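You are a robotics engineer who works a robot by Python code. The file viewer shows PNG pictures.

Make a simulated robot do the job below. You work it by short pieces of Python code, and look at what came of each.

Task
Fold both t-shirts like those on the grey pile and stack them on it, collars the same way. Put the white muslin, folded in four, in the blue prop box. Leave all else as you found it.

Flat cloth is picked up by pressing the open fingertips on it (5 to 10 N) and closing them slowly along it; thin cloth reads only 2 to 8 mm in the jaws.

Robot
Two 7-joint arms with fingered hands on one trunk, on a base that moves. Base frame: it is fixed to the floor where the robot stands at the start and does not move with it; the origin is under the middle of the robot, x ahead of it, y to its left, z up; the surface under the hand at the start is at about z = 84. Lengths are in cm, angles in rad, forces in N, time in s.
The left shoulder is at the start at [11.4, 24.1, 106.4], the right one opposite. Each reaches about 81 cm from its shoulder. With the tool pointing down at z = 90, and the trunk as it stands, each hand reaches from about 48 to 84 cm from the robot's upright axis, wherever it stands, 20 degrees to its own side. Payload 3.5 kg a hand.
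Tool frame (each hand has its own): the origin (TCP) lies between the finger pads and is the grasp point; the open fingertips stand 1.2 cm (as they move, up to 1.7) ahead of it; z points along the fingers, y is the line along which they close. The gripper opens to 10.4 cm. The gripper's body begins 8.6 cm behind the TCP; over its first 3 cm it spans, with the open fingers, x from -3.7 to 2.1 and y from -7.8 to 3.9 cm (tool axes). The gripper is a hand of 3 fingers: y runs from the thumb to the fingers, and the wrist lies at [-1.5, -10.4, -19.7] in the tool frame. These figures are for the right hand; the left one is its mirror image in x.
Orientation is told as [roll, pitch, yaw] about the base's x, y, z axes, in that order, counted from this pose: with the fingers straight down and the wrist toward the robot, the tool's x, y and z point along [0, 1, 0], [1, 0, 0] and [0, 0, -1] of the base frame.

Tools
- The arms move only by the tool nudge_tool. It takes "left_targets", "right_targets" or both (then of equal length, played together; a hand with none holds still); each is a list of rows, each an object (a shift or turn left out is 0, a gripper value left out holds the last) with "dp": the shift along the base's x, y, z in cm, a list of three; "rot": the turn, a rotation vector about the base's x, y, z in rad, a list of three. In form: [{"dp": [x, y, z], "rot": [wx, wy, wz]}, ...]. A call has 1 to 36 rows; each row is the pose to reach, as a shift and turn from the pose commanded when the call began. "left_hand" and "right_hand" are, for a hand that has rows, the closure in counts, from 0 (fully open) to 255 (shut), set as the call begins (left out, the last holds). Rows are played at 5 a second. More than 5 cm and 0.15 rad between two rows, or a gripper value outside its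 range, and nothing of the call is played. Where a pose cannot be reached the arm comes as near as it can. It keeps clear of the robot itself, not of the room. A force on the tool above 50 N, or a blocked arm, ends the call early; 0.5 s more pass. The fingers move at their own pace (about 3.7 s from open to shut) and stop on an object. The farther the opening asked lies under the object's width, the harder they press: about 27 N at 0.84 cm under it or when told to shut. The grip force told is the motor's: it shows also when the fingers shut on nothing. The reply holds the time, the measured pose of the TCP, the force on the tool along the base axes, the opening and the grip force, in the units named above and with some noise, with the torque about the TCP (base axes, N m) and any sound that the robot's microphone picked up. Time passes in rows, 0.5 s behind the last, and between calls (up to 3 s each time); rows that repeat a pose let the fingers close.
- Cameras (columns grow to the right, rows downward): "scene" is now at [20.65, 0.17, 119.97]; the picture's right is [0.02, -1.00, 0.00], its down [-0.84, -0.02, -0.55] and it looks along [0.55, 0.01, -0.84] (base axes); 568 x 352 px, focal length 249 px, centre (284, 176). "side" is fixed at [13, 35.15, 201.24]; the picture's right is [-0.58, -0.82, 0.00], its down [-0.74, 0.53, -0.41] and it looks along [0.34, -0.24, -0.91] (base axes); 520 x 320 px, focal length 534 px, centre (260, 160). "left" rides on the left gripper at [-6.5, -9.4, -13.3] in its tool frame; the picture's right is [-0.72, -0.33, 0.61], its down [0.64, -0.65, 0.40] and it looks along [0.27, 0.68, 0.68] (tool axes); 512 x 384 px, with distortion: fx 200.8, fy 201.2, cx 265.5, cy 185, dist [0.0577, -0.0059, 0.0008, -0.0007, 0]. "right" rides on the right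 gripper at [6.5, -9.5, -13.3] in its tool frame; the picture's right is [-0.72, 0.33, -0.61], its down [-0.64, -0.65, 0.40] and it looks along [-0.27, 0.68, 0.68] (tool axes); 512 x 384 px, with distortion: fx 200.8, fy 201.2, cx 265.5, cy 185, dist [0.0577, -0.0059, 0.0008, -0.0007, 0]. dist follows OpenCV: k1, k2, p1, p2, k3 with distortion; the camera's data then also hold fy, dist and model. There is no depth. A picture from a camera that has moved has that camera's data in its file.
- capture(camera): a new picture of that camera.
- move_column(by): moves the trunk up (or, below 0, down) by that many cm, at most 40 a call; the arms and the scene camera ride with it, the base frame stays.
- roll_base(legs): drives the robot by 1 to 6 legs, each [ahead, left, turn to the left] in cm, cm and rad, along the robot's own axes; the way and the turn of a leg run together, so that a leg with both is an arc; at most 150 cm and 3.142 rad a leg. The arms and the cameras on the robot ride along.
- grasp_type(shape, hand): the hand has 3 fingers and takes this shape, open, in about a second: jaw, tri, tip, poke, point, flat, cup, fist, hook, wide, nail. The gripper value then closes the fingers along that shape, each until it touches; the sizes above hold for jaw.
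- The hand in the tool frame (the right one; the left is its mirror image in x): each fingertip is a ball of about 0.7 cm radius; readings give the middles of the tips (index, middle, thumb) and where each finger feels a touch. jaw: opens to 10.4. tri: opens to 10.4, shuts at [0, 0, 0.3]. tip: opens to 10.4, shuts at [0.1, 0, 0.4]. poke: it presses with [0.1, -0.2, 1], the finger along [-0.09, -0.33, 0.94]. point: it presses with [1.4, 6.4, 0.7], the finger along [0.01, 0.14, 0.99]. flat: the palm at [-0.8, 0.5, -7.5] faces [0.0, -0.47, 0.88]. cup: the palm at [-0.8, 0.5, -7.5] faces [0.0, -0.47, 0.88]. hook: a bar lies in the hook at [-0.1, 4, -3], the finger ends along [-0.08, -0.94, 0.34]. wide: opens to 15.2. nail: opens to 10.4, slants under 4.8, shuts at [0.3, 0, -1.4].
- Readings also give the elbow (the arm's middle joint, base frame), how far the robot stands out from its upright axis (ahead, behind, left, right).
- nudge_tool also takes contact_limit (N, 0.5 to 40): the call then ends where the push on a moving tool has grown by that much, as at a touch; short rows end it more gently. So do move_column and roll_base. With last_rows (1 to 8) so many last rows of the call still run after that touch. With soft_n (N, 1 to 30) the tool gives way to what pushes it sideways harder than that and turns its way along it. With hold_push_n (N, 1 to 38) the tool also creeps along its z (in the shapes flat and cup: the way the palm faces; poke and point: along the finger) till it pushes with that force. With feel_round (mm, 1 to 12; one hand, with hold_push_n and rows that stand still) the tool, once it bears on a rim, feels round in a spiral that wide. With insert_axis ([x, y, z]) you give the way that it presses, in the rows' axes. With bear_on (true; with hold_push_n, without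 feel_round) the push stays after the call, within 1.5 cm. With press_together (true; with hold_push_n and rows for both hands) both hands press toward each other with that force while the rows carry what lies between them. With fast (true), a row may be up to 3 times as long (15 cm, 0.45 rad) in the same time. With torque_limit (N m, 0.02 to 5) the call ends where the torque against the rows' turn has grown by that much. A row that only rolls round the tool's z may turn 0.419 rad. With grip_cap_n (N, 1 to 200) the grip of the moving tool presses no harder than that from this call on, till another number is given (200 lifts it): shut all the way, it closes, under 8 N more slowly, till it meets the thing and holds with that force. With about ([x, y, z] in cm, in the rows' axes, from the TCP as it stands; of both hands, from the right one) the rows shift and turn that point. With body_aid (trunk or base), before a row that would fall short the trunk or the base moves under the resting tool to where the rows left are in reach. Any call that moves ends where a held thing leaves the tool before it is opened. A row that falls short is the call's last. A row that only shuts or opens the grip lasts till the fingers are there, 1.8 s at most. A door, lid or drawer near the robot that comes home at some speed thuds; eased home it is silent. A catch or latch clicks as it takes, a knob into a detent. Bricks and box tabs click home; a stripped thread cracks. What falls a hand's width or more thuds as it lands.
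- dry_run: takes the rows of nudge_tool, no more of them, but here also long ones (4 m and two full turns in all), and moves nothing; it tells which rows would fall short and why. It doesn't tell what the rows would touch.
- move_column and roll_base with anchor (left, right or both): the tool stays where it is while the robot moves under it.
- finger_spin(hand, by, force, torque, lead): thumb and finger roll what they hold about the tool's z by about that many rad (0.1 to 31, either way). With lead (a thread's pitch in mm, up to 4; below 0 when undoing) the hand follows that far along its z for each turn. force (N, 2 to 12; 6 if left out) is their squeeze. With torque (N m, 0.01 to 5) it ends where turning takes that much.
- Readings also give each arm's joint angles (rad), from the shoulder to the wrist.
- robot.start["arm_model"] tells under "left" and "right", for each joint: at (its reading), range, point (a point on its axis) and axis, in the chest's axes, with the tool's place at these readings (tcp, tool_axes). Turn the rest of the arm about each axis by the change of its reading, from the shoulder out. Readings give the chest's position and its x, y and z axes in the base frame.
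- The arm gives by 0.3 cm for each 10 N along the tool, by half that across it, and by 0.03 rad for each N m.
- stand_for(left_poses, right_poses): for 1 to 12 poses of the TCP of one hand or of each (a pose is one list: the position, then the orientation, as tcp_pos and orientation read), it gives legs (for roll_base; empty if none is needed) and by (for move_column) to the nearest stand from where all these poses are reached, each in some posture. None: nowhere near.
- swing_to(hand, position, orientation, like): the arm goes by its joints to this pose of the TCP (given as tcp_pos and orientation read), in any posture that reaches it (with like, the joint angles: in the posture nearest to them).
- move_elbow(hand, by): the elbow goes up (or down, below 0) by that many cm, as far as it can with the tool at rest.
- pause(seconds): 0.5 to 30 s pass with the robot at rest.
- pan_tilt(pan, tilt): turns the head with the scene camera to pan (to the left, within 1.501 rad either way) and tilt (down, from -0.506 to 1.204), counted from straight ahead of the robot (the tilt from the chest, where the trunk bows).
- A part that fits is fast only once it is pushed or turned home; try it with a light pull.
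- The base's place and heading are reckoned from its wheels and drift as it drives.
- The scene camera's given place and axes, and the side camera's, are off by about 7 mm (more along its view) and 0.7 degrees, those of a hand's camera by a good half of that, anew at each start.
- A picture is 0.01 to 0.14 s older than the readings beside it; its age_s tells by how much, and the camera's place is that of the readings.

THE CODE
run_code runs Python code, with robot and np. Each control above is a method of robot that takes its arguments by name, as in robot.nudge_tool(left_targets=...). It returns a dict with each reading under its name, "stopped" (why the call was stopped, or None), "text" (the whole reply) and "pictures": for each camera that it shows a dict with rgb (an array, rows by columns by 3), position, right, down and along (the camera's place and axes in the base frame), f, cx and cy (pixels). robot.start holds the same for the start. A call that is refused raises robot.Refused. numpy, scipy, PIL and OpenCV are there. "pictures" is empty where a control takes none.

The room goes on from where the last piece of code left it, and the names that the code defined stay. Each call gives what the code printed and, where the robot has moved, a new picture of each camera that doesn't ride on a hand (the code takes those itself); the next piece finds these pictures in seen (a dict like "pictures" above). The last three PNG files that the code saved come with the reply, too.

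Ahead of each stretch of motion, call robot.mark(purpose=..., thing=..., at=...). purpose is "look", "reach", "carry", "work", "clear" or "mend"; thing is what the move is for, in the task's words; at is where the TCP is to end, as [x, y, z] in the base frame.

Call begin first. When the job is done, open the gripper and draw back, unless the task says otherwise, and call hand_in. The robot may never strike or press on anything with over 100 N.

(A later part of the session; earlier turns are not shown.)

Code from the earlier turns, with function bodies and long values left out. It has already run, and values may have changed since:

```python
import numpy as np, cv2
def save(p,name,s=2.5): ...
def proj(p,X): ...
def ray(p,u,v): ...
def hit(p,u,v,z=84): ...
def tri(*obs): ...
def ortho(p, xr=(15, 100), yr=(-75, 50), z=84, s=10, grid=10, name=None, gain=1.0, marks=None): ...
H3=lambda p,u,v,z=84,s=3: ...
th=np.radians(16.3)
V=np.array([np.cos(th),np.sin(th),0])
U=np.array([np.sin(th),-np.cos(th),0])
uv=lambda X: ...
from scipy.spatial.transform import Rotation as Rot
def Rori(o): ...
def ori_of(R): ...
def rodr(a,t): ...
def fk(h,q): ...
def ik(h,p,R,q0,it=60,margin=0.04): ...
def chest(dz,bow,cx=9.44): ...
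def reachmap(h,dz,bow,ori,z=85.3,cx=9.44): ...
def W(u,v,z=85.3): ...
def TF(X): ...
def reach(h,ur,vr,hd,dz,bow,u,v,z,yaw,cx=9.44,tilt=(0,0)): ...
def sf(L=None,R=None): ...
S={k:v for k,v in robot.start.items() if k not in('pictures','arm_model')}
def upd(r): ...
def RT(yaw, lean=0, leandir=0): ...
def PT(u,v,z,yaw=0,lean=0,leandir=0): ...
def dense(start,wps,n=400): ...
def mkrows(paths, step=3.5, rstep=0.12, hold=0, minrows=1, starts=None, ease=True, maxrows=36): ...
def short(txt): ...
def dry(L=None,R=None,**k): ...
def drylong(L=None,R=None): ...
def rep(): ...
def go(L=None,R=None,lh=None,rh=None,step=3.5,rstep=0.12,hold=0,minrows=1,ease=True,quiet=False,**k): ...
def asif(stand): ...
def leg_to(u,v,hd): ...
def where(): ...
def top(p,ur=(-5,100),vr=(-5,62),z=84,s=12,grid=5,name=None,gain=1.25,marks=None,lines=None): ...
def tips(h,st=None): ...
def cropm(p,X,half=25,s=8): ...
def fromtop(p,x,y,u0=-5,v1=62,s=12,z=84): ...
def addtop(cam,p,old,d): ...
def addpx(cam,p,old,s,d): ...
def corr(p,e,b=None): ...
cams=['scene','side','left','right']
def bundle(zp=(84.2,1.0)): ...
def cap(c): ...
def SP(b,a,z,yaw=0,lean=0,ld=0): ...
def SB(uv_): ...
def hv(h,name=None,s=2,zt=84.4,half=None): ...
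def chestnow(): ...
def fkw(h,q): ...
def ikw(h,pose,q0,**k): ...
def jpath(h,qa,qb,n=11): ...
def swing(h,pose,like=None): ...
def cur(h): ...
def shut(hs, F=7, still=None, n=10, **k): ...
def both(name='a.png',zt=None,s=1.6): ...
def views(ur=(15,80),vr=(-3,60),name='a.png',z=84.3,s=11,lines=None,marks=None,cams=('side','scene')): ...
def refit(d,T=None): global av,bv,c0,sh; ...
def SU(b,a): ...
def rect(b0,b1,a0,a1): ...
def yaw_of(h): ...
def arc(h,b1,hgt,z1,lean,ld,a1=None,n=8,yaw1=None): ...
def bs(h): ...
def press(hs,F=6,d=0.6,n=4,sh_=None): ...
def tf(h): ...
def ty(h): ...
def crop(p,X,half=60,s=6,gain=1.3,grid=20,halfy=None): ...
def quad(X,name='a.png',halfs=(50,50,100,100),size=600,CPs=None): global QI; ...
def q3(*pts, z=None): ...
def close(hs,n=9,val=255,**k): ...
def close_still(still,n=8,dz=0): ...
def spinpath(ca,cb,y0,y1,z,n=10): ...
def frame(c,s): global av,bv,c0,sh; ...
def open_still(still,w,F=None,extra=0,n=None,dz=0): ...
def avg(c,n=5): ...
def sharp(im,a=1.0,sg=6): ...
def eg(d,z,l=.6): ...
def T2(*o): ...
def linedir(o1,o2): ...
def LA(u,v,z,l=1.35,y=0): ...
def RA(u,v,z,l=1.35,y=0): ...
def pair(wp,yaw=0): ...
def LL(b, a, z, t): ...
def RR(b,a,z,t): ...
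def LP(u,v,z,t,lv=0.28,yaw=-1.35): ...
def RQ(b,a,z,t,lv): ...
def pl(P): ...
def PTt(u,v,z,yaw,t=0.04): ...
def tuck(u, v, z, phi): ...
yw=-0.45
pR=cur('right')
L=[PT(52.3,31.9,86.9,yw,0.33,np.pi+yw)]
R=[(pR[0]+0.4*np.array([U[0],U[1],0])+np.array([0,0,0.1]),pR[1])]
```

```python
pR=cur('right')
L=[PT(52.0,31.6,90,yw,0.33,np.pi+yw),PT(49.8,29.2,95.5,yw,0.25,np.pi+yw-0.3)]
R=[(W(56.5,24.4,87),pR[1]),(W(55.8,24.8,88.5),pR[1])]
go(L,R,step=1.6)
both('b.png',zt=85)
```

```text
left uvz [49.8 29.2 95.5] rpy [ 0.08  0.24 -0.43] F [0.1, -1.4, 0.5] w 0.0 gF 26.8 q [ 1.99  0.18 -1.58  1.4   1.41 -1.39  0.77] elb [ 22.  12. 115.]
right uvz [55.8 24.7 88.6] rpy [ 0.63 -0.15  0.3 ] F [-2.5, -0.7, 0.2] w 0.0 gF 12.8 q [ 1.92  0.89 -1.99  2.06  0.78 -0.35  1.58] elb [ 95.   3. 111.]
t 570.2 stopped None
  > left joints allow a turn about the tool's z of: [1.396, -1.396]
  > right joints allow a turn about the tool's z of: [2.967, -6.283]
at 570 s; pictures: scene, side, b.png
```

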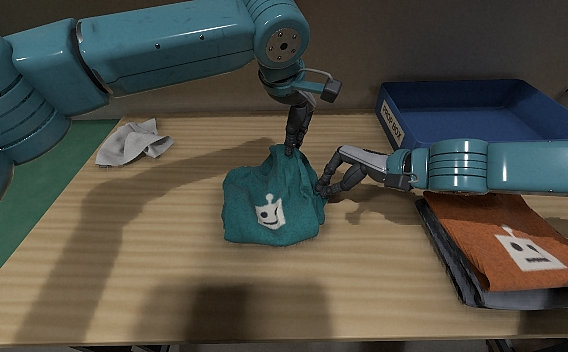

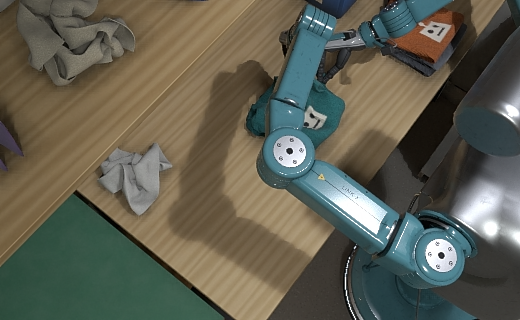

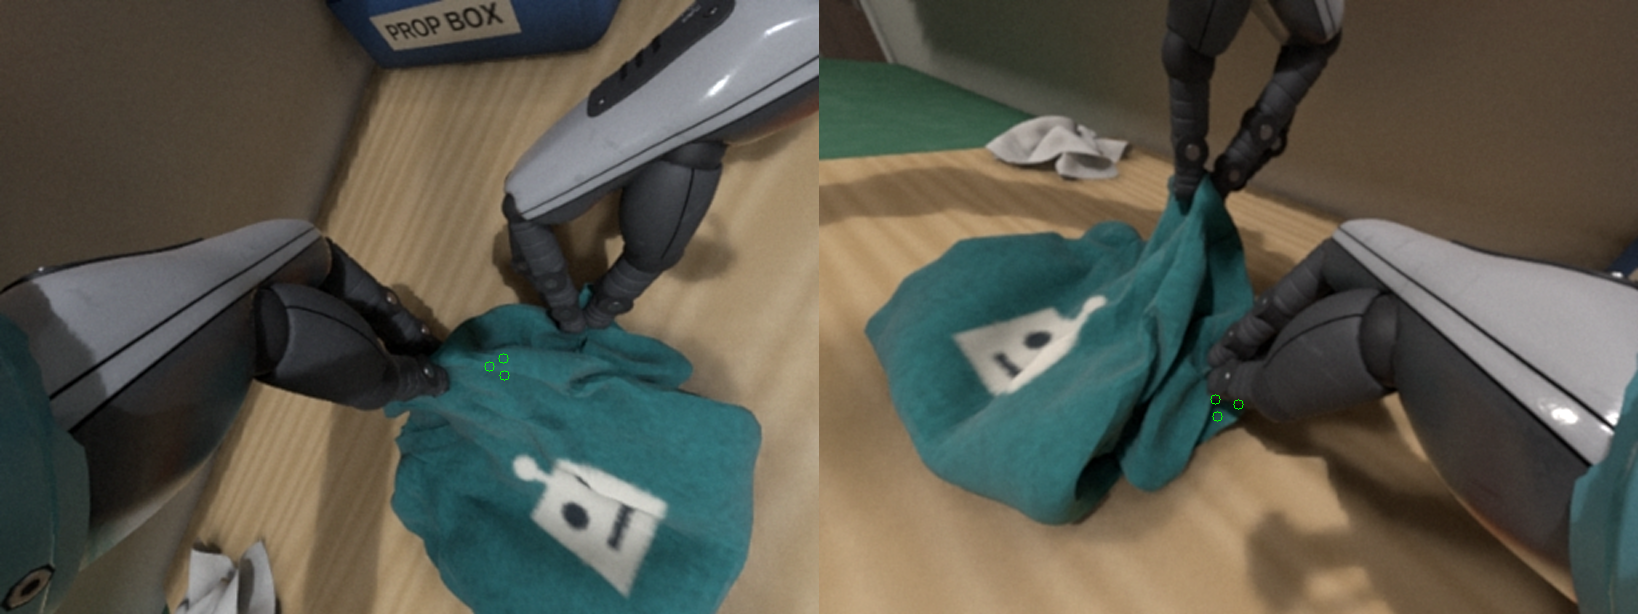

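```python
CP={c:avg(c,3) for c in cams}
quad(W(52,25,89),'a.png',halfs=(55,60,130,130),size=650)
```

```text
at 570 s; pictures: a.png
```

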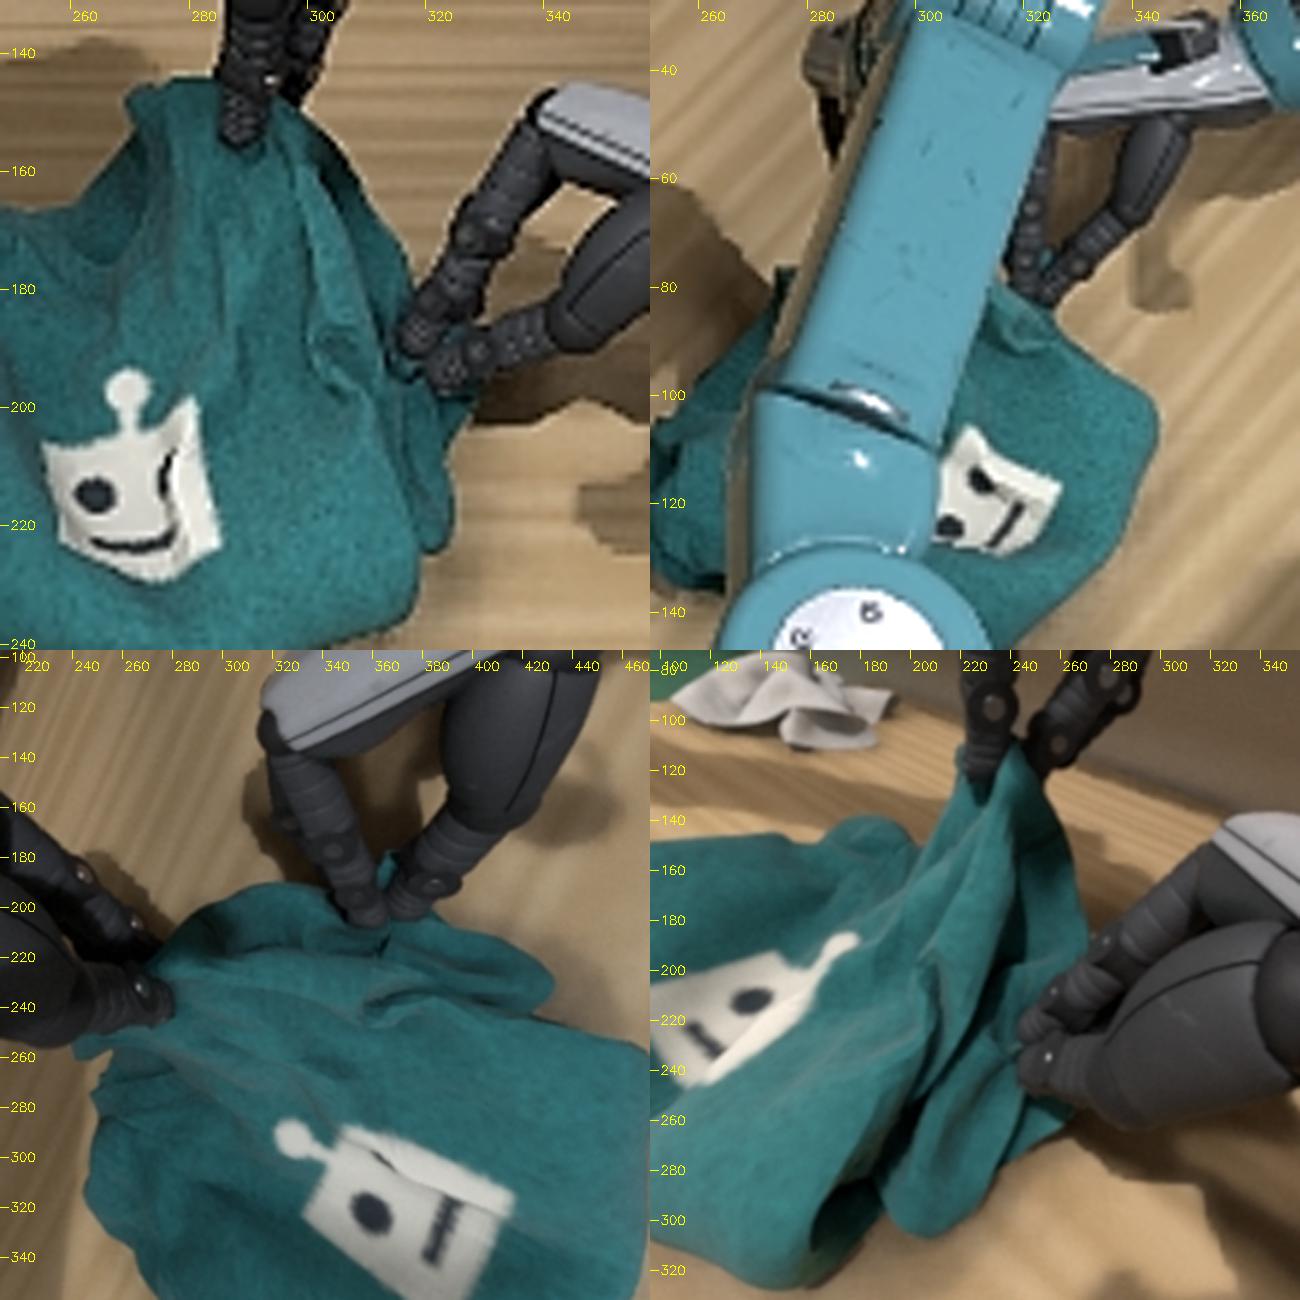

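```python
def tk(u,v,z,phi,yaw=0.1,ro=None):
    Rm=RT(yaw,phi,np.pi/2+yaw)@Rot.from_euler('z',ro if ro is not None else 0).as_matrix();return (W(u,v,z),Rm)
R0=cur('right')[1];ro0=Rot.from_matrix(RT(0.1,0.65,np.pi/2+0.1).T@R0).as_rotvec();print(ro0)
L=[PT(48.6,28,97.3,yw,0.22,np.pi+yw-0.6),PT(47.3,26.8,98.4,yw,0.2,np.pi+yw-0.9),PT(46.8,26.5,98.6,yw,0.2,np.pi+yw-0.9)]
R=[tk(54.3,28.8,89.4,0.75,0.15,ro0[2]),tk(50,29.8,89.4,0.88,0.2,ro0[2]),tk(45.5,28.6,88.8,0.97,0.25,ro0[2])]
r=dry(L,R,step=1.8)
```

```text
[ 0.04347664 -0.65337117  0.3691787 ]
12 rows: every row is in reach
at 570 s; pictures: scene, side
```

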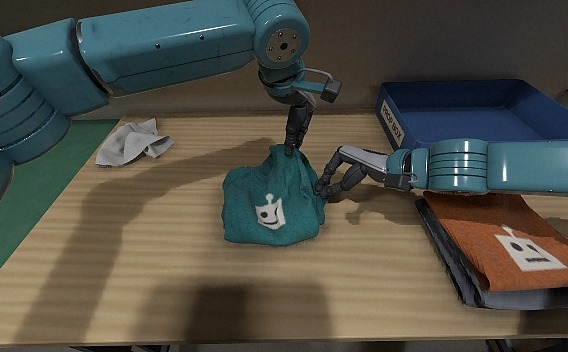

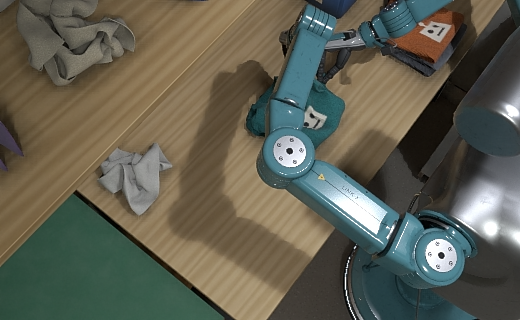

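```python
print(np.round(R0,2)); print(np.round(RT(0.1,0.65,np.pi/2+0.1),2)); print(np.round(tuck(56,24,85,0.65)[1],2)); print(np.round(R[0][1],2)); print(S['right_orientation'] if 'right_orientation' in S else list(S.keys()))
```

```text
[[-0.52  0.82 -0.22]
 [ 0.62  0.55  0.56]
 [ 0.58  0.15 -0.8 ]]
[[-0.54  0.63 -0.55]
 [-0.06  0.63  0.78]
 [ 0.84  0.45 -0.3 ]]
[[-0.36  0.75 -0.55]
 [ 0.1   0.62  0.78]
 [ 0.93  0.22 -0.3 ]]
[[-0.24  0.76 -0.6 ]
 [ 0.07  0.63  0.77]
 [ 0.97  0.15 -0.2 ]]
[0.628, -0.155, 0.588]
at 570 s; pictures: none, as the robot has not moved
```

```python
R0=np.array([[0,1,0],[1,0,0],[0,0,-1]],float)
Rc=cur('right')[1];ro0=Rot.from_matrix(RT(0.1,0.65,np.pi/2+0.1).T@Rc).as_rotvec();print(ro0,np.round(Rc,2))
L=[PT(48.6,28,97.3,yw,0.22,np.pi+yw-0.6),PT(47.3,26.8,98.4,yw,0.2,np.pi+yw-0.9),PT(46.8,26.5,98.6,yw,0.2,np.pi+yw-0.9)]
R=[tk(54.3,28.8,89.4,0.75,0.15,ro0[2]),tk(50,29.8,89.4,0.88,0.2,ro0[2]),tk(45.5,28.6,88.8,0.97,0.25,ro0[2])]
r=dry(L,R,step=1.8)
for p,Rm in [L[-1]]: print('L z',TF(p+Rm[:,2])-TF(p),'cam',TF(p+Rm@np.array([-6.5,-9.4,-13.3])))
for p,Rm in R: print('R wrist',TF(p+Rm@np.array([-1.5,-10.4,-19.7])).round(1),'cam',TF(p+Rm@np.array([6.5,-9.5,-13.3])).round(1),'knuckle',TF(p+Rm@np.array([-1.5,4,-8])).round(1))
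```

```text
[-0.00285795 -0.00610842 -0.25514853] [[-0.52  0.82 -0.22]
 [ 0.62  0.55  0.56]
 [ 0.58  0.15 -0.8 ]]
10 rows: every row is in reach
L z [-0.19384631 -0.04350991 -0.98006658] cam [ 51.1570025   15.79048385 111.78418723]
R wrist [ 72.   21.7 101. ] cam [ 62.1  19.  101.8] knuckle [59.4 33.9 95. ]
R wrist [69.4 23.8 98.8] cam [ 59.8  20.7 100.9] knuckle [55.5 35.2 94.2]
R wrist [65.9 23.8 96.6] cam [56.7 20.3 99.5] knuckle [51.1 34.4 93. ]
at 570 s; pictures: scene, side
```

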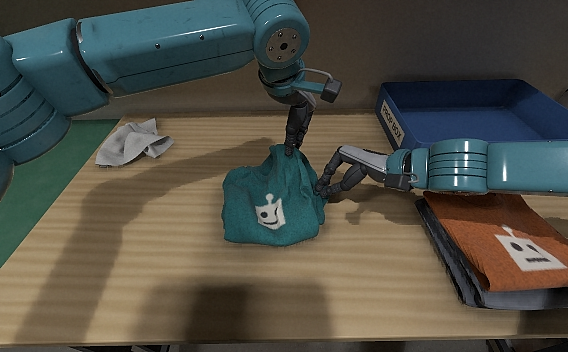

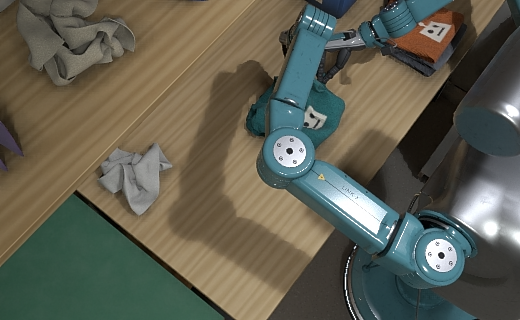

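```python
R=[tk(54.3,28.8,89.4,0.74,0.15,-0.2),tk(50,29.8,89.4,0.86,0.2,-0.14),tk(45.5,28.6,88.8,0.95,0.25,-0.1)]
r=dry(L,R,step=1.8)
if 'every row' in r['text']:
    robot.mark(purpose='mend',thing='teal t-shirt, right sleeve',at=[float(x) for x in R[-1][0]])
    go(L,R,step=1.8)
CP={c:avg(c,2) for c in cams}
quad(W(50,25,90),'a.png',halfs=(60,60,150,150),size=650)
```

```text
10 rows: every row is in reach
left uvz [46.8 26.5 98.6] rpy [ 0.16  0.13 -0.44] F [0.2, 0.2, -0.1] w 0.0 gF 27.2 q [ 2.07  0.32 -1.57  1.7   1.33 -1.43  0.91] elb [ 18.  11. 117.]
right uvz [45.5 28.6 88.8] rpy [ 0.95 -0.08  0.31] F [-2.2, -0.1, 0.8] w 0.0 gF 12.6 q [ 1.82  0.56 -1.97  1.69  1.1  -0.04  1.54] elb [ 87.   9. 109.]
t 572.8 stopped None
  > left joints allow a turn about the tool's z of: [1.92, -1.92]
  > right joints allow a turn about the tool's z of: [1.396, -1.571]
at 573 s; pictures: scene, side, a.png
```

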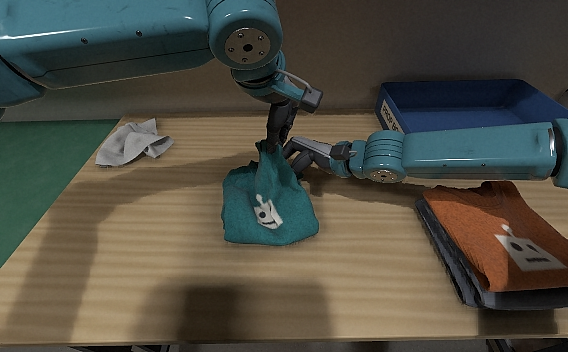

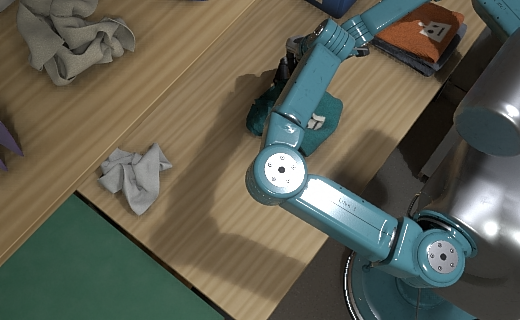

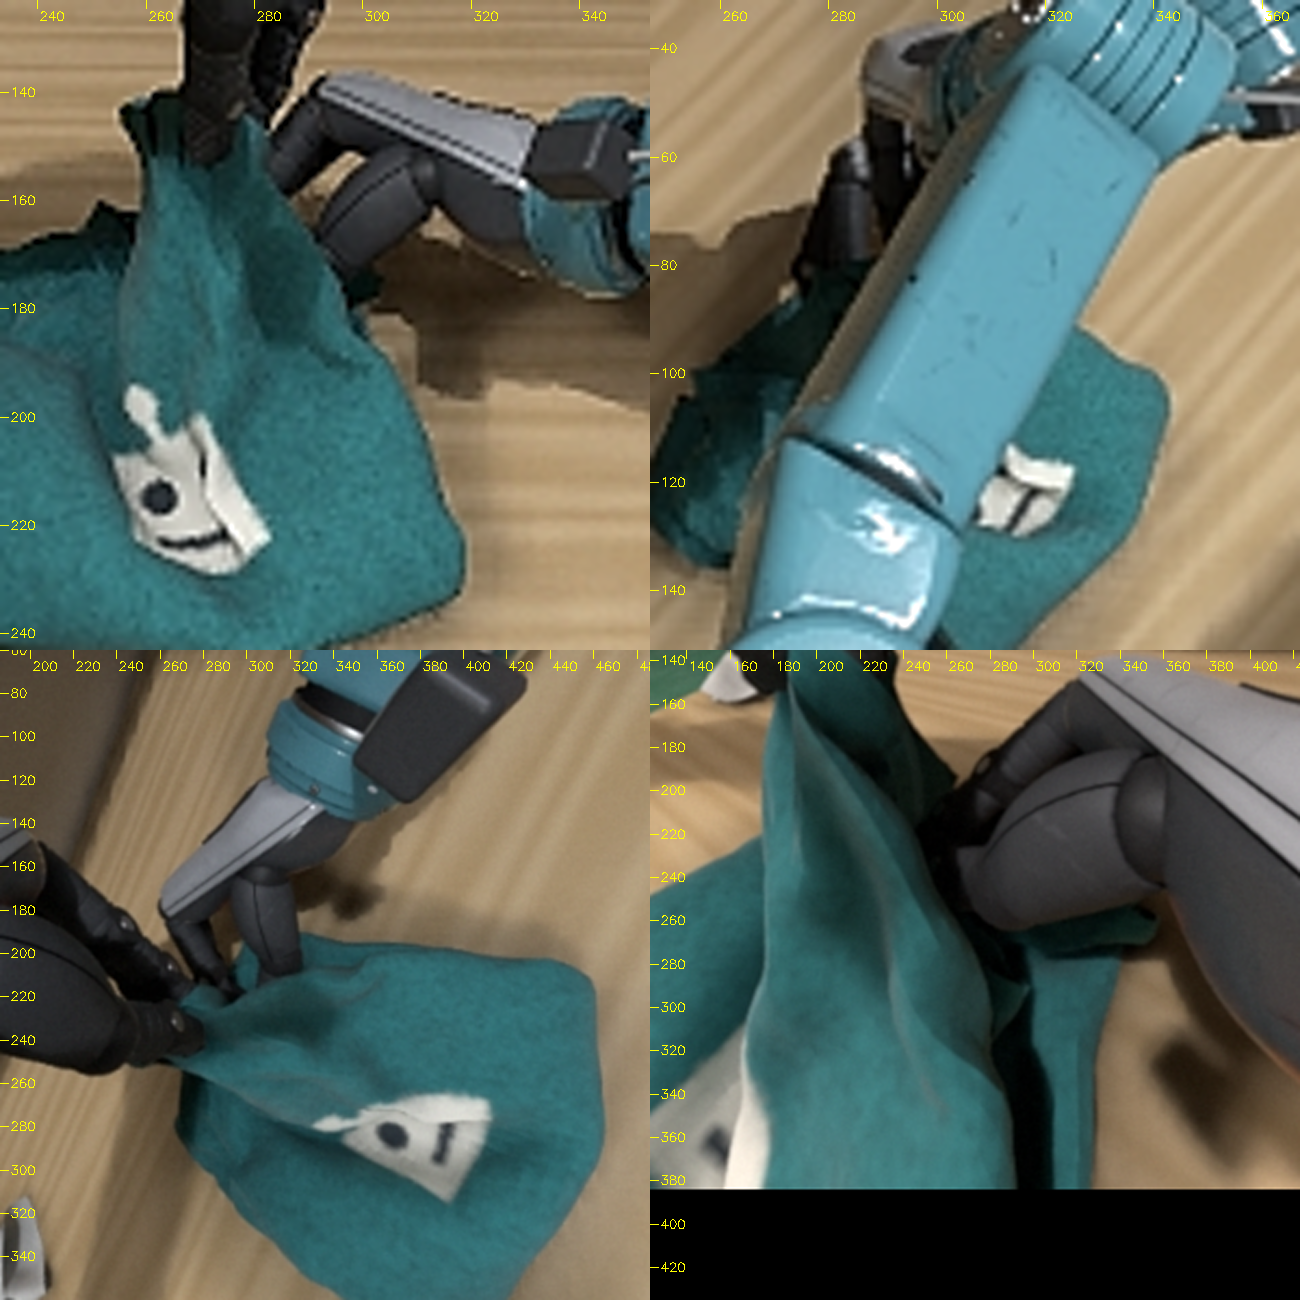

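```python
print(q3((378,295),(1158,925)), q3((1120,960),z=84.6), q3((1095,1180),z=84.6))
pL=cur('left')
Ra=tk(44.3,28.2,88.2,0.95,0.25,-0.1)
r=go(R=[Ra],step=0.8,quiet=True)
L=[pL,pL,PT(47.8,27.6,97.8,yw,0.2,np.pi+yw-0.8),PT(49.6,29.6,95.5,yw,0.24,np.pi+yw-0.5),PT(51.5,31.5,92.3,yw,0.28,np.pi+yw-0.2)]
R=[Ra,Ra,tk(50,30,89.6,0.9,0.22,-0.1),tk(56.5,30.5,91,0.78,0.2,-0.1),tk(62,29.5,93.5,0.55,0.2,-0.05)]
rows=mkrows({'left':L,'right':R},step=2.5,rstep=0.12,hold=0,minrows=1,ease=True)
for a,b in zip(rows['left'],rows['right']): print(np.round(a['dp'],1),np.round(b['dp'],1))
```

```text
(array([52.3, 32.8, 83.8]), array([0.16, 0.16])) [51.7 30.3 84.6] [53.3 24.3 84.6]
[ 0.1 -0.1 -0. ] [ 0.2 -0.3  0.1]
[ 0.4 -0.2 -0.2] [ 1.2 -1.6  0.5]
[ 0.9 -0.5 -0.5] [ 2.6 -3.7  1.1]
[ 1.6 -0.8 -0.9] [ 3.7 -5.8  1.7]
[ 2.4 -1.2 -1.6] [ 4.6 -7.9  2.1]
[ 3.3 -1.6 -2.5] [  5.4 -10.    2.6]
[ 4.1 -2.  -3.5] [  5.8 -12.    3.2]
[ 4.9 -2.4 -4.5] [  6.  -13.8   3.9]
[ 5.6 -2.8 -5.4] [  6.2 -15.4   4.7]
[ 6.1 -3.1 -6.2] [  6.2 -16.6   5.4]
at 574 s; pictures: scene, side
```

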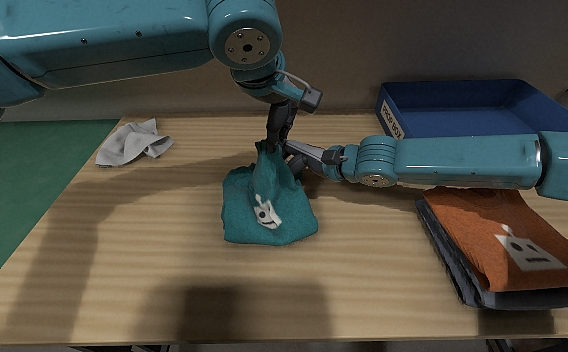

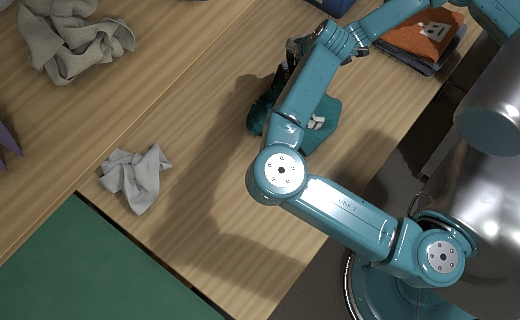

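```python
go(R=[Ra],rh=212,minrows=3,quiet=True)
L=L[2:]+[PT(52.3,32.2,89.3,yw,0.3,np.pi+yw)]
R=R[2:]+[tk(64,29,94.5,0.42,0.2,0)]
robot.mark(purpose='mend',thing='teal t-shirt, right shoulder',at=[float(x) for x in L[-1][0]])
go(L,R,step=2.5)
CP={c:avg(c,2) for c in cams}
both('b.png',zt=85)
views((25,70),(3,48),'a.png',87,14)
```

```text
left uvz [52.3 32.2 89.3] rpy [ 0.01  0.3  -0.45] F [1.1, -0.1, 0.8] w 0.0 gF 26.9 q [ 1.85  0.04 -1.59  1.1   1.42 -1.29  0.63] elb [ 26.  13. 111.]
right uvz [64.1 29.  94.5] rpy [ 0.42 -0.    0.2 ] F [-1.1, 0.0, 0.6] w 1.89 gF 0.1 q [ 1.51  0.92 -1.12  1.9   1.29 -1.1   0.9 ] elb [ 95.   2. 105.]
t 579.8 stopped None
  > left joints allow a turn about the tool's z of: [0.873, -1.047]
  > right joints allow a turn about the tool's z of: [2.793, -2.269]
at 580 s; pictures: scene, side, b.png, a.png
```

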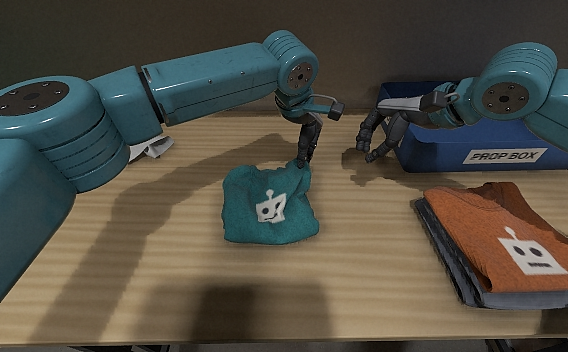

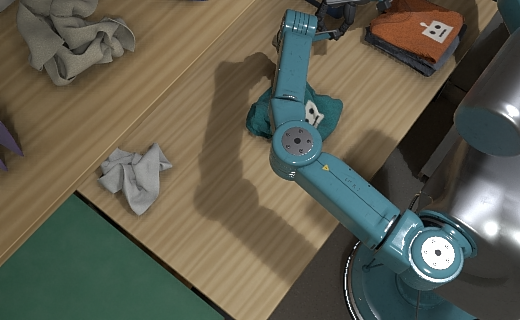

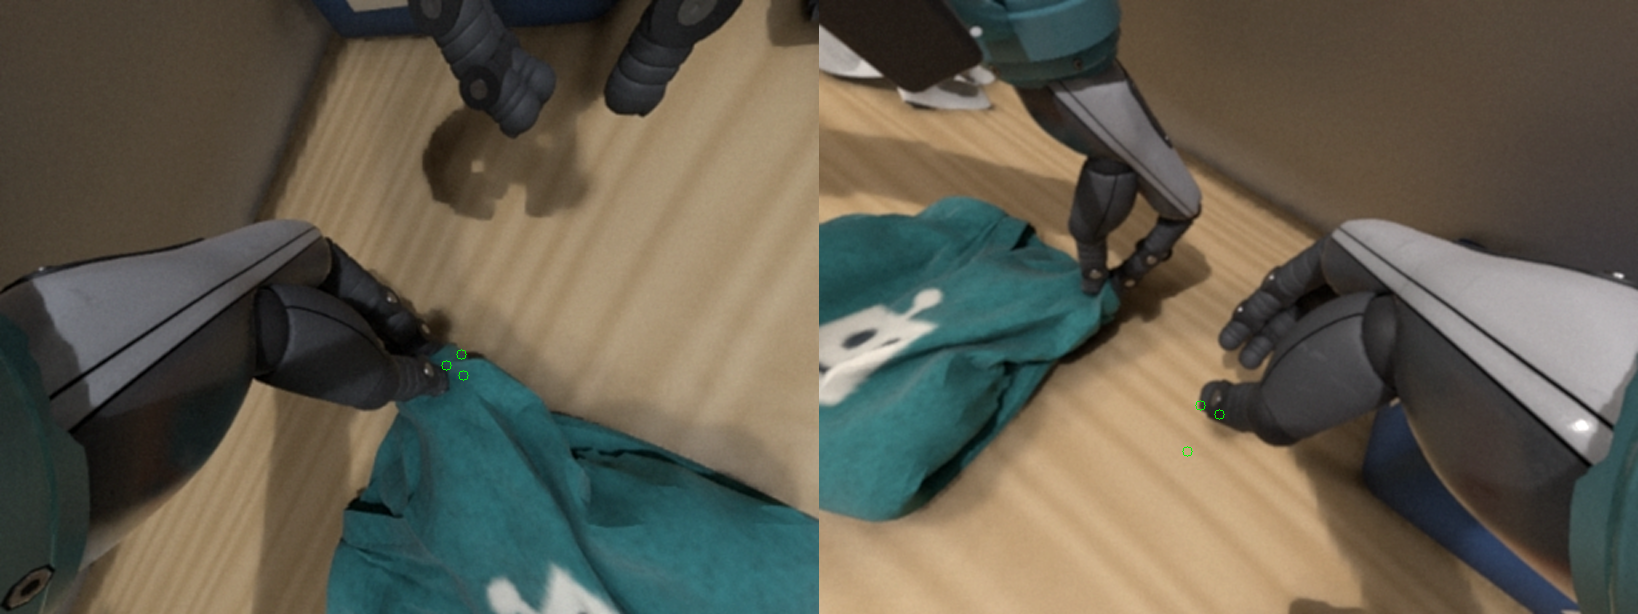

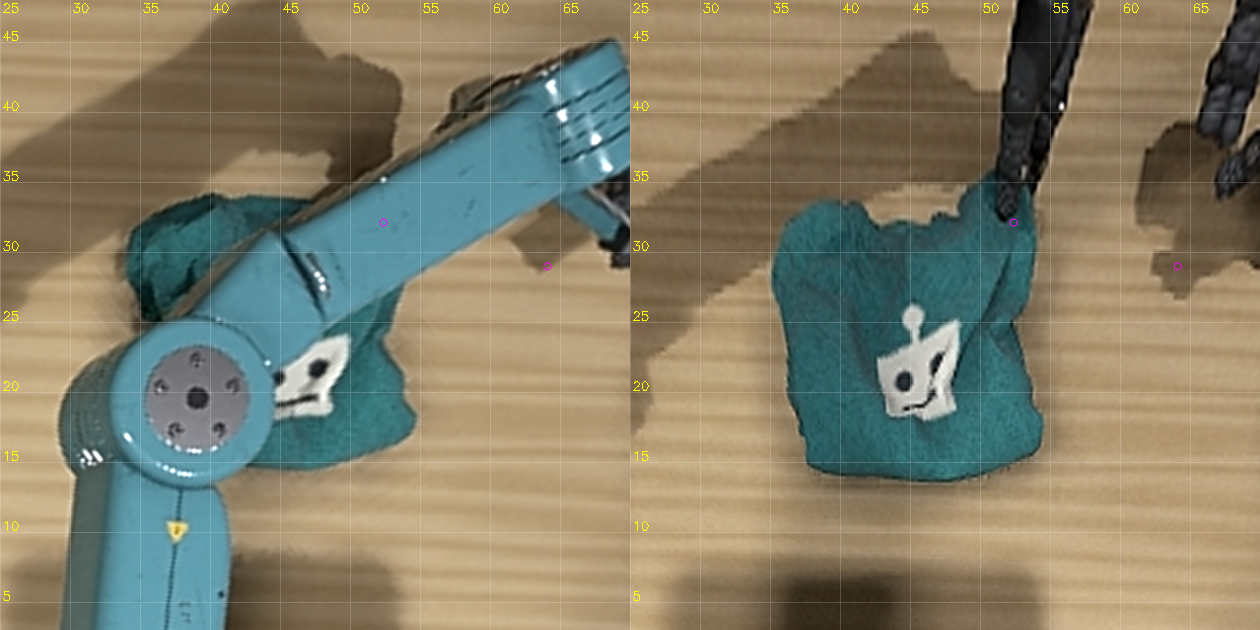

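```python
La=PT(52.0,31.6,87.2,yw,0.3,np.pi+yw)
go(L=[La],step=1.1,quiet=True)
go(L=[La],lh=137,minrows=3,quiet=True)
L=[PT(51.8,31.9,91,yw,0.28,np.pi+yw),PT(45,32.5,93.5,-0.2,0.22,np.pi),PT(38.5,32.3,93.5,0.1,0.18,np.pi),PT(37.3,32.2,92.5,0.2,0.18,np.pi+0.2)]
R=[tk(64,29.3,94.5,0.38,0.18,0),PT(62,31,94.8,0.05,0.25,1.9),PT(56,32.5,94.2,-0.1,0.18,2.6),PT(52.3,32.5,92.5,-0.15,0.18,np.pi-0.15)]
r=dry(L,R,step=3)
if 'every row' in r['text']:
    robot.mark(purpose='reach',thing='teal t-shirt, collar-end corners',at=[float(x) for x in L[-1][0]])
    go(L,R,lh=137,rh=137,step=3)
CP={c:avg(c,2) for c in cams}
both('b.png',zt=85)
views((25,70),(3,48),'a.png',87,14)
```

```text
10 rows: every row is in reach
left uvz [36.8 32.4 92.3] rpy [-0.06  0.18  0.17] F [-2.3, 13.7, -4.2] w 4.81 gF 0.0 q [ 1.93  0.53 -1.63  1.62  1.25 -1.39  1.31] elb [ 12.  10. 113.]
right uvz [52.5 32.7 92.6] rpy [ 0.08  0.19 -0.11] F [3.5, -14.4, 6.1] w 4.75 gF 0.1 q [ 1.74  0.28 -1.33  1.45  1.07 -1.57  1.26] elb [ 79.  12. 108.]
t 584.2 stopped None
  > left joints allow a turn about the tool's z of: [2.094, -0.349]
  > right joints allow a turn about the tool's z of: [0.175, -1.92]
at 584 s; pictures: scene, side, b.png, a.png
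```

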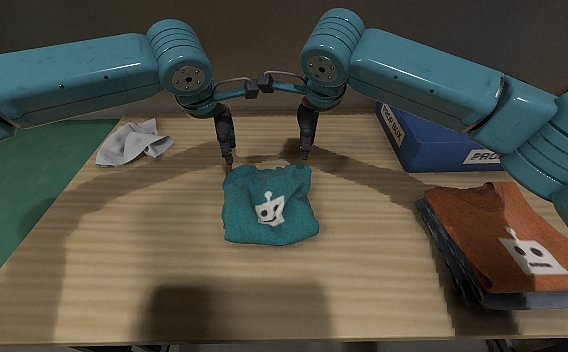

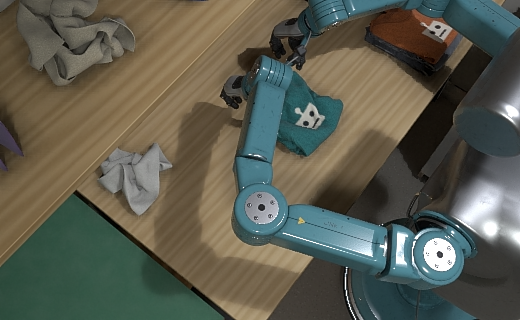

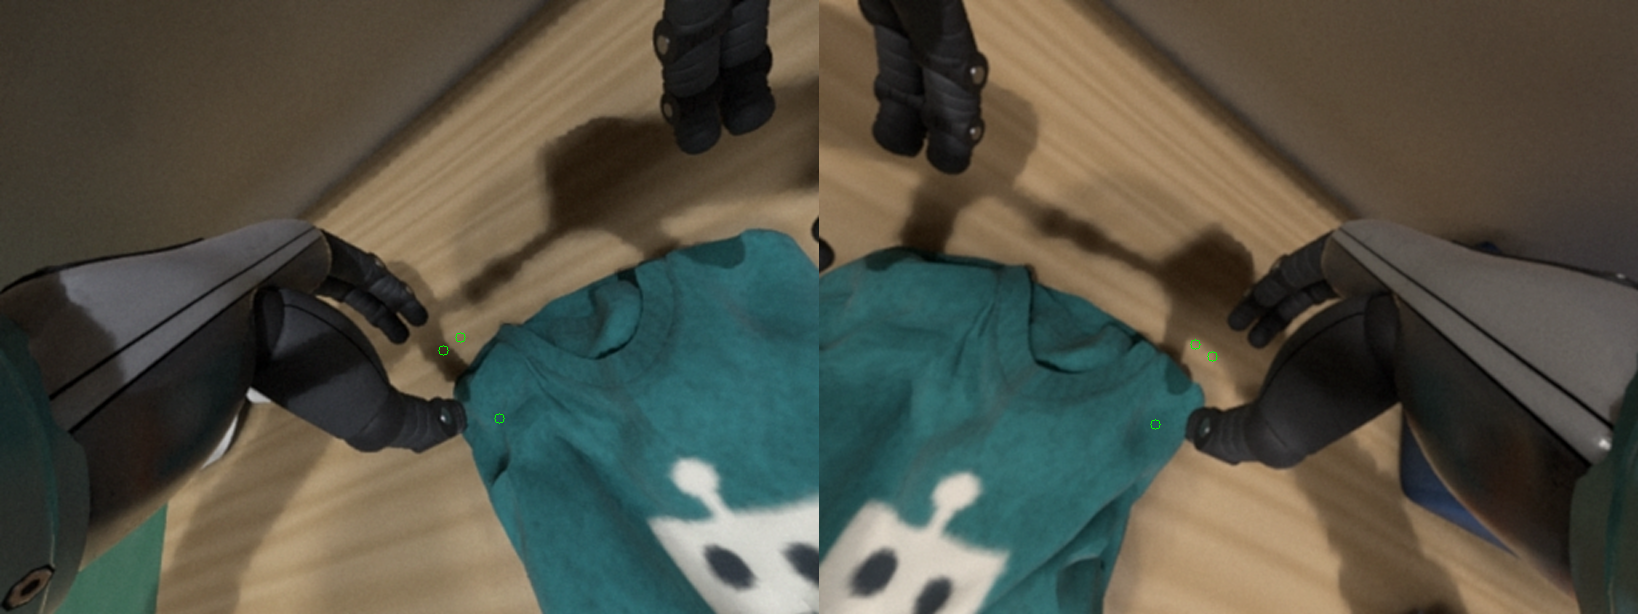

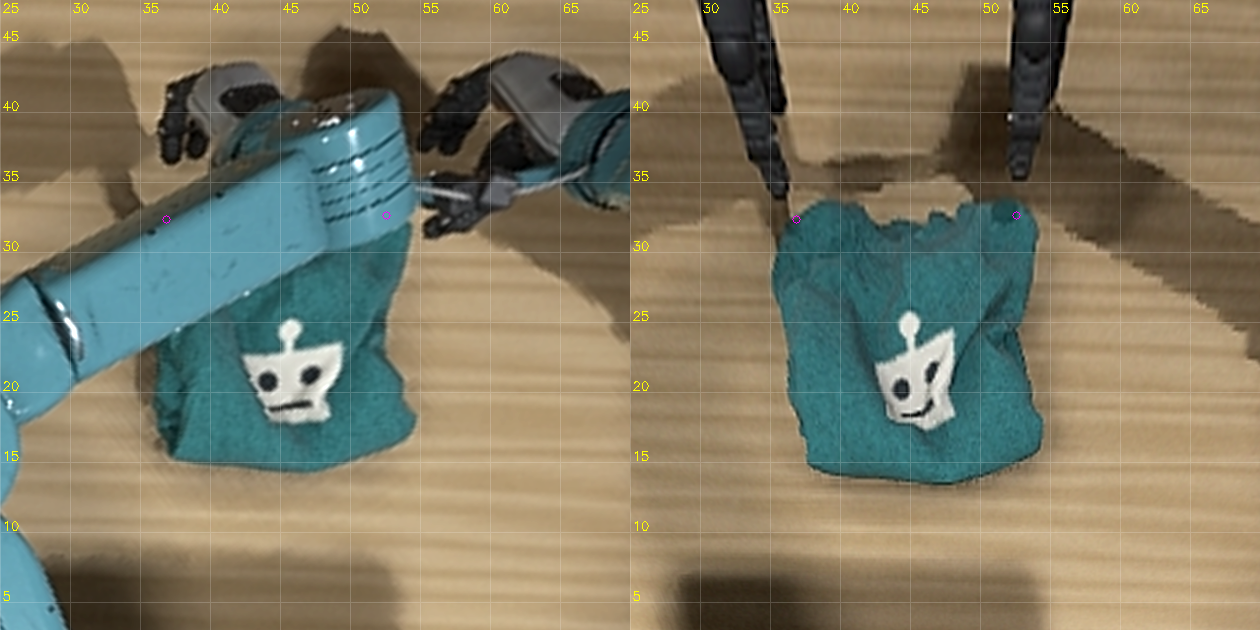

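```python
yl,yr=-0.2,0.32
L=[PT(37.0,32.0,92,0.0,0.15,np.pi),PT(38.2,31.6,89.8,yl,0.13,np.pi+yl)]
R=[PT(52.6,32.4,92.2,0.1,0.15,np.pi),PT(51.3,32.3,89.8,yr,0.13,np.pi+yr)]
for a,b in zip(L,R): print(np.linalg.norm((a[0]+a[1]@np.array([-6.5,-9.4,-13.3]))-(b[0]+b[1]@np.array([6.5,-9.5,-13.3]))))
print(np.linalg.norm(np.array(CP['left']['position'])-np.array(CP['right']['position'])))
robot.mark(purpose='mend',thing='teal t-shirt, collar-end corners',at=[float(x) for x in L[-1][0]])
go(L,R,step=1.5,rstep=0.1)
CP={c:avg(c,2) for c in cams}
both('b.png',zt=85)
print([TF(t).round(1) for t in tips('right')],[TF(t).round(1) for t in tips('left')])
```

```text
3.605812414623759
4.490406046862922
2.791924332732595
left uvz [38.6 31.4 89.9] rpy [ 0.04  0.12 -0.18] F [-1.6, 4.6, -0.5] w 4.81 gF 0.0 q [ 1.92  0.53 -1.68  1.7   1.19 -1.25  1.05] elb [ 12.  10. 112.]
right uvz [51.2 32.1 89.6] rpy [-0.05  0.11  0.3 ] F [2.2, -5.5, 1.4] w 4.75 gF 0.0 q [ 1.7   0.28 -1.4   1.51  1.02 -1.41  0.9 ] elb [ 79.  12. 107.]
t 585.7 stopped None
  > left joints allow a turn about the tool's z of: [1.92, -0.349]
  > right joints allow a turn about the tool's z of: [0.524, -1.571]
[array([49.8, 34.8, 88.8]), array([51.3, 35.4, 89. ]), array([52.1, 29.1, 89.7])] [array([39.8, 34.3, 89.1]), array([38.1, 34.7, 89.2]), array([38. , 28.2, 90. ])]
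at 586 s; pictures: scene, side, b.png
```

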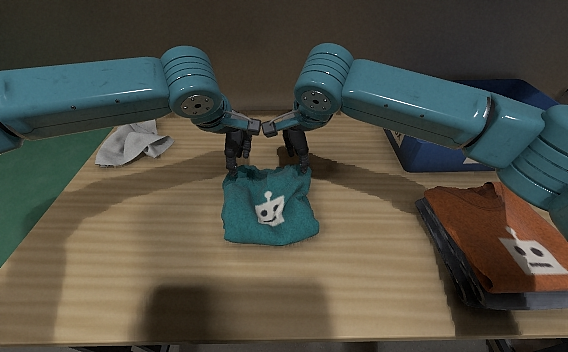

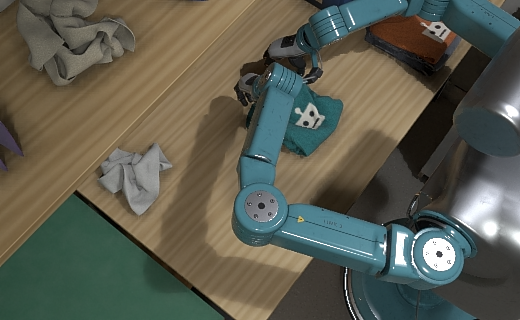

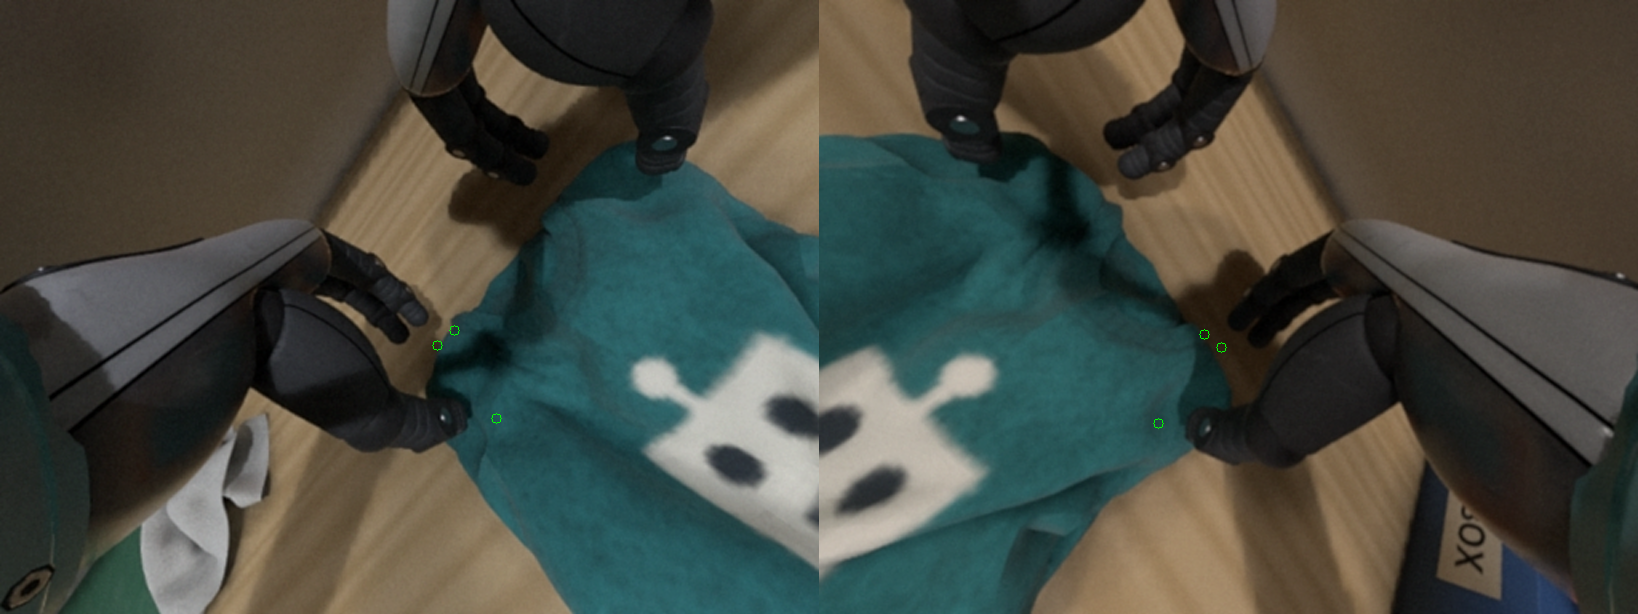

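```python
def PT2(u,v,z,yaw,back=0,side=0):
    # fingers lean toward the robot by back, and toward -u by side
    Rm=Rot.from_rotvec(-np.array([U[0],U[1],0])*back).as_matrix()@Rot.from_rotvec(np.array([V[0],V[1],0])*side).as_matrix()@Rori([0,0,th+yaw])
    return (W(u,v,z),Rm)
def camd(a,b): return np.linalg.norm((a[0]+a[1]@np.array([-6.5,-9.4,-13.3]))-(b[0]+b[1]@np.array([6.5,-9.5,-13.3])))
t=PT2(0,0,0,0,0.2,0.1);print('zdir',TF(t[0]+t[1][:,2])-TF(t[0]))
L=[PT2(37.9,31.5,88.6,-0.2,0.13,-0.14),PT2(37.9,31.5,86.2,-0.2,0.13,-0.14)]
R=[PT2(50.2,32.1,88.6,0.22,0.13,0.19),PT2(49.8,32.1,86.2,0.2,0.13,0.19)]
print([camd(a,b) for a,b in zip(L,R)])
r=dry(L,R,step=1.2)
```

```text
zdir [-0.09983342 -0.19767681 -0.97517033]
[np.float64(8.02734322922469), np.float64(7.425468522814274)]
6 rows: every row is in reach
at 586 s; pictures: scene, side
```

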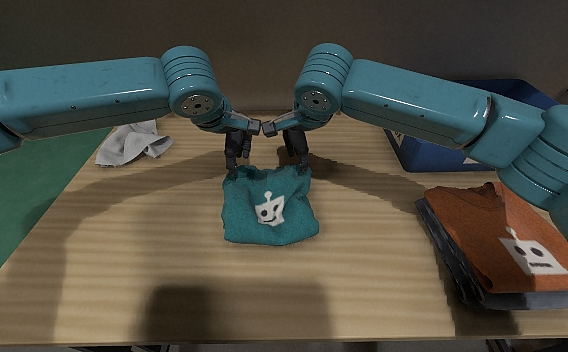

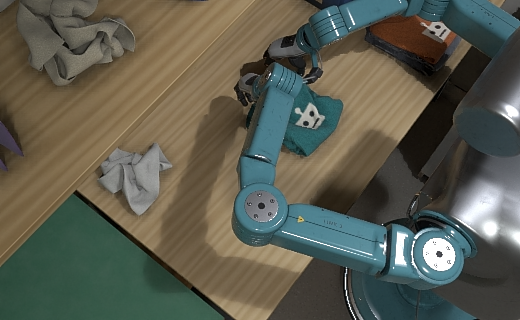

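```python
robot.mark(purpose='reach',thing='teal t-shirt, collar-end corners',at=[float(x) for x in L[-1][0]])
go(L,R,step=1.2)
CP={c:avg(c,2) for c in cams}
both('b.png',zt=84.7)
print([TF(t).round(1) for t in tips('right')],[TF(t).round(1) for t in tips('left')])
```

```text
left uvz [38.  31.5 86.2] rpy [-0.14  0.11 -0.18] F [0.8, -0.4, 0.9] w 4.81 gF 0.0 q [ 1.78  0.64 -1.65  1.71  1.17 -1.07  1.06] elb [  9.   8. 109.]
right uvz [49.7 32.1 86.2] rpy [0.19 0.1  0.18] F [0.0, -0.1, 2.4] w 4.75 gF 0.0 q [ 1.57  0.35 -1.36  1.55  0.97 -1.26  1.09] elb [ 81.  11. 103.]
t 587.4 stopped None
  > left joints allow a turn about the tool's z of: [1.745, -2.094]
  > right joints allow a turn about the tool's z of: [1.571, -1.745]
[array([48.5, 34.9, 85.6]), array([50.1, 35.2, 85.4]), array([50.2, 28.9, 86.3])] [array([39.2, 34.4, 85.6]), array([37.5, 34.7, 85.3]), array([37.4, 28.3, 86.2])]
at 587 s; pictures: scene, side, b.png
```

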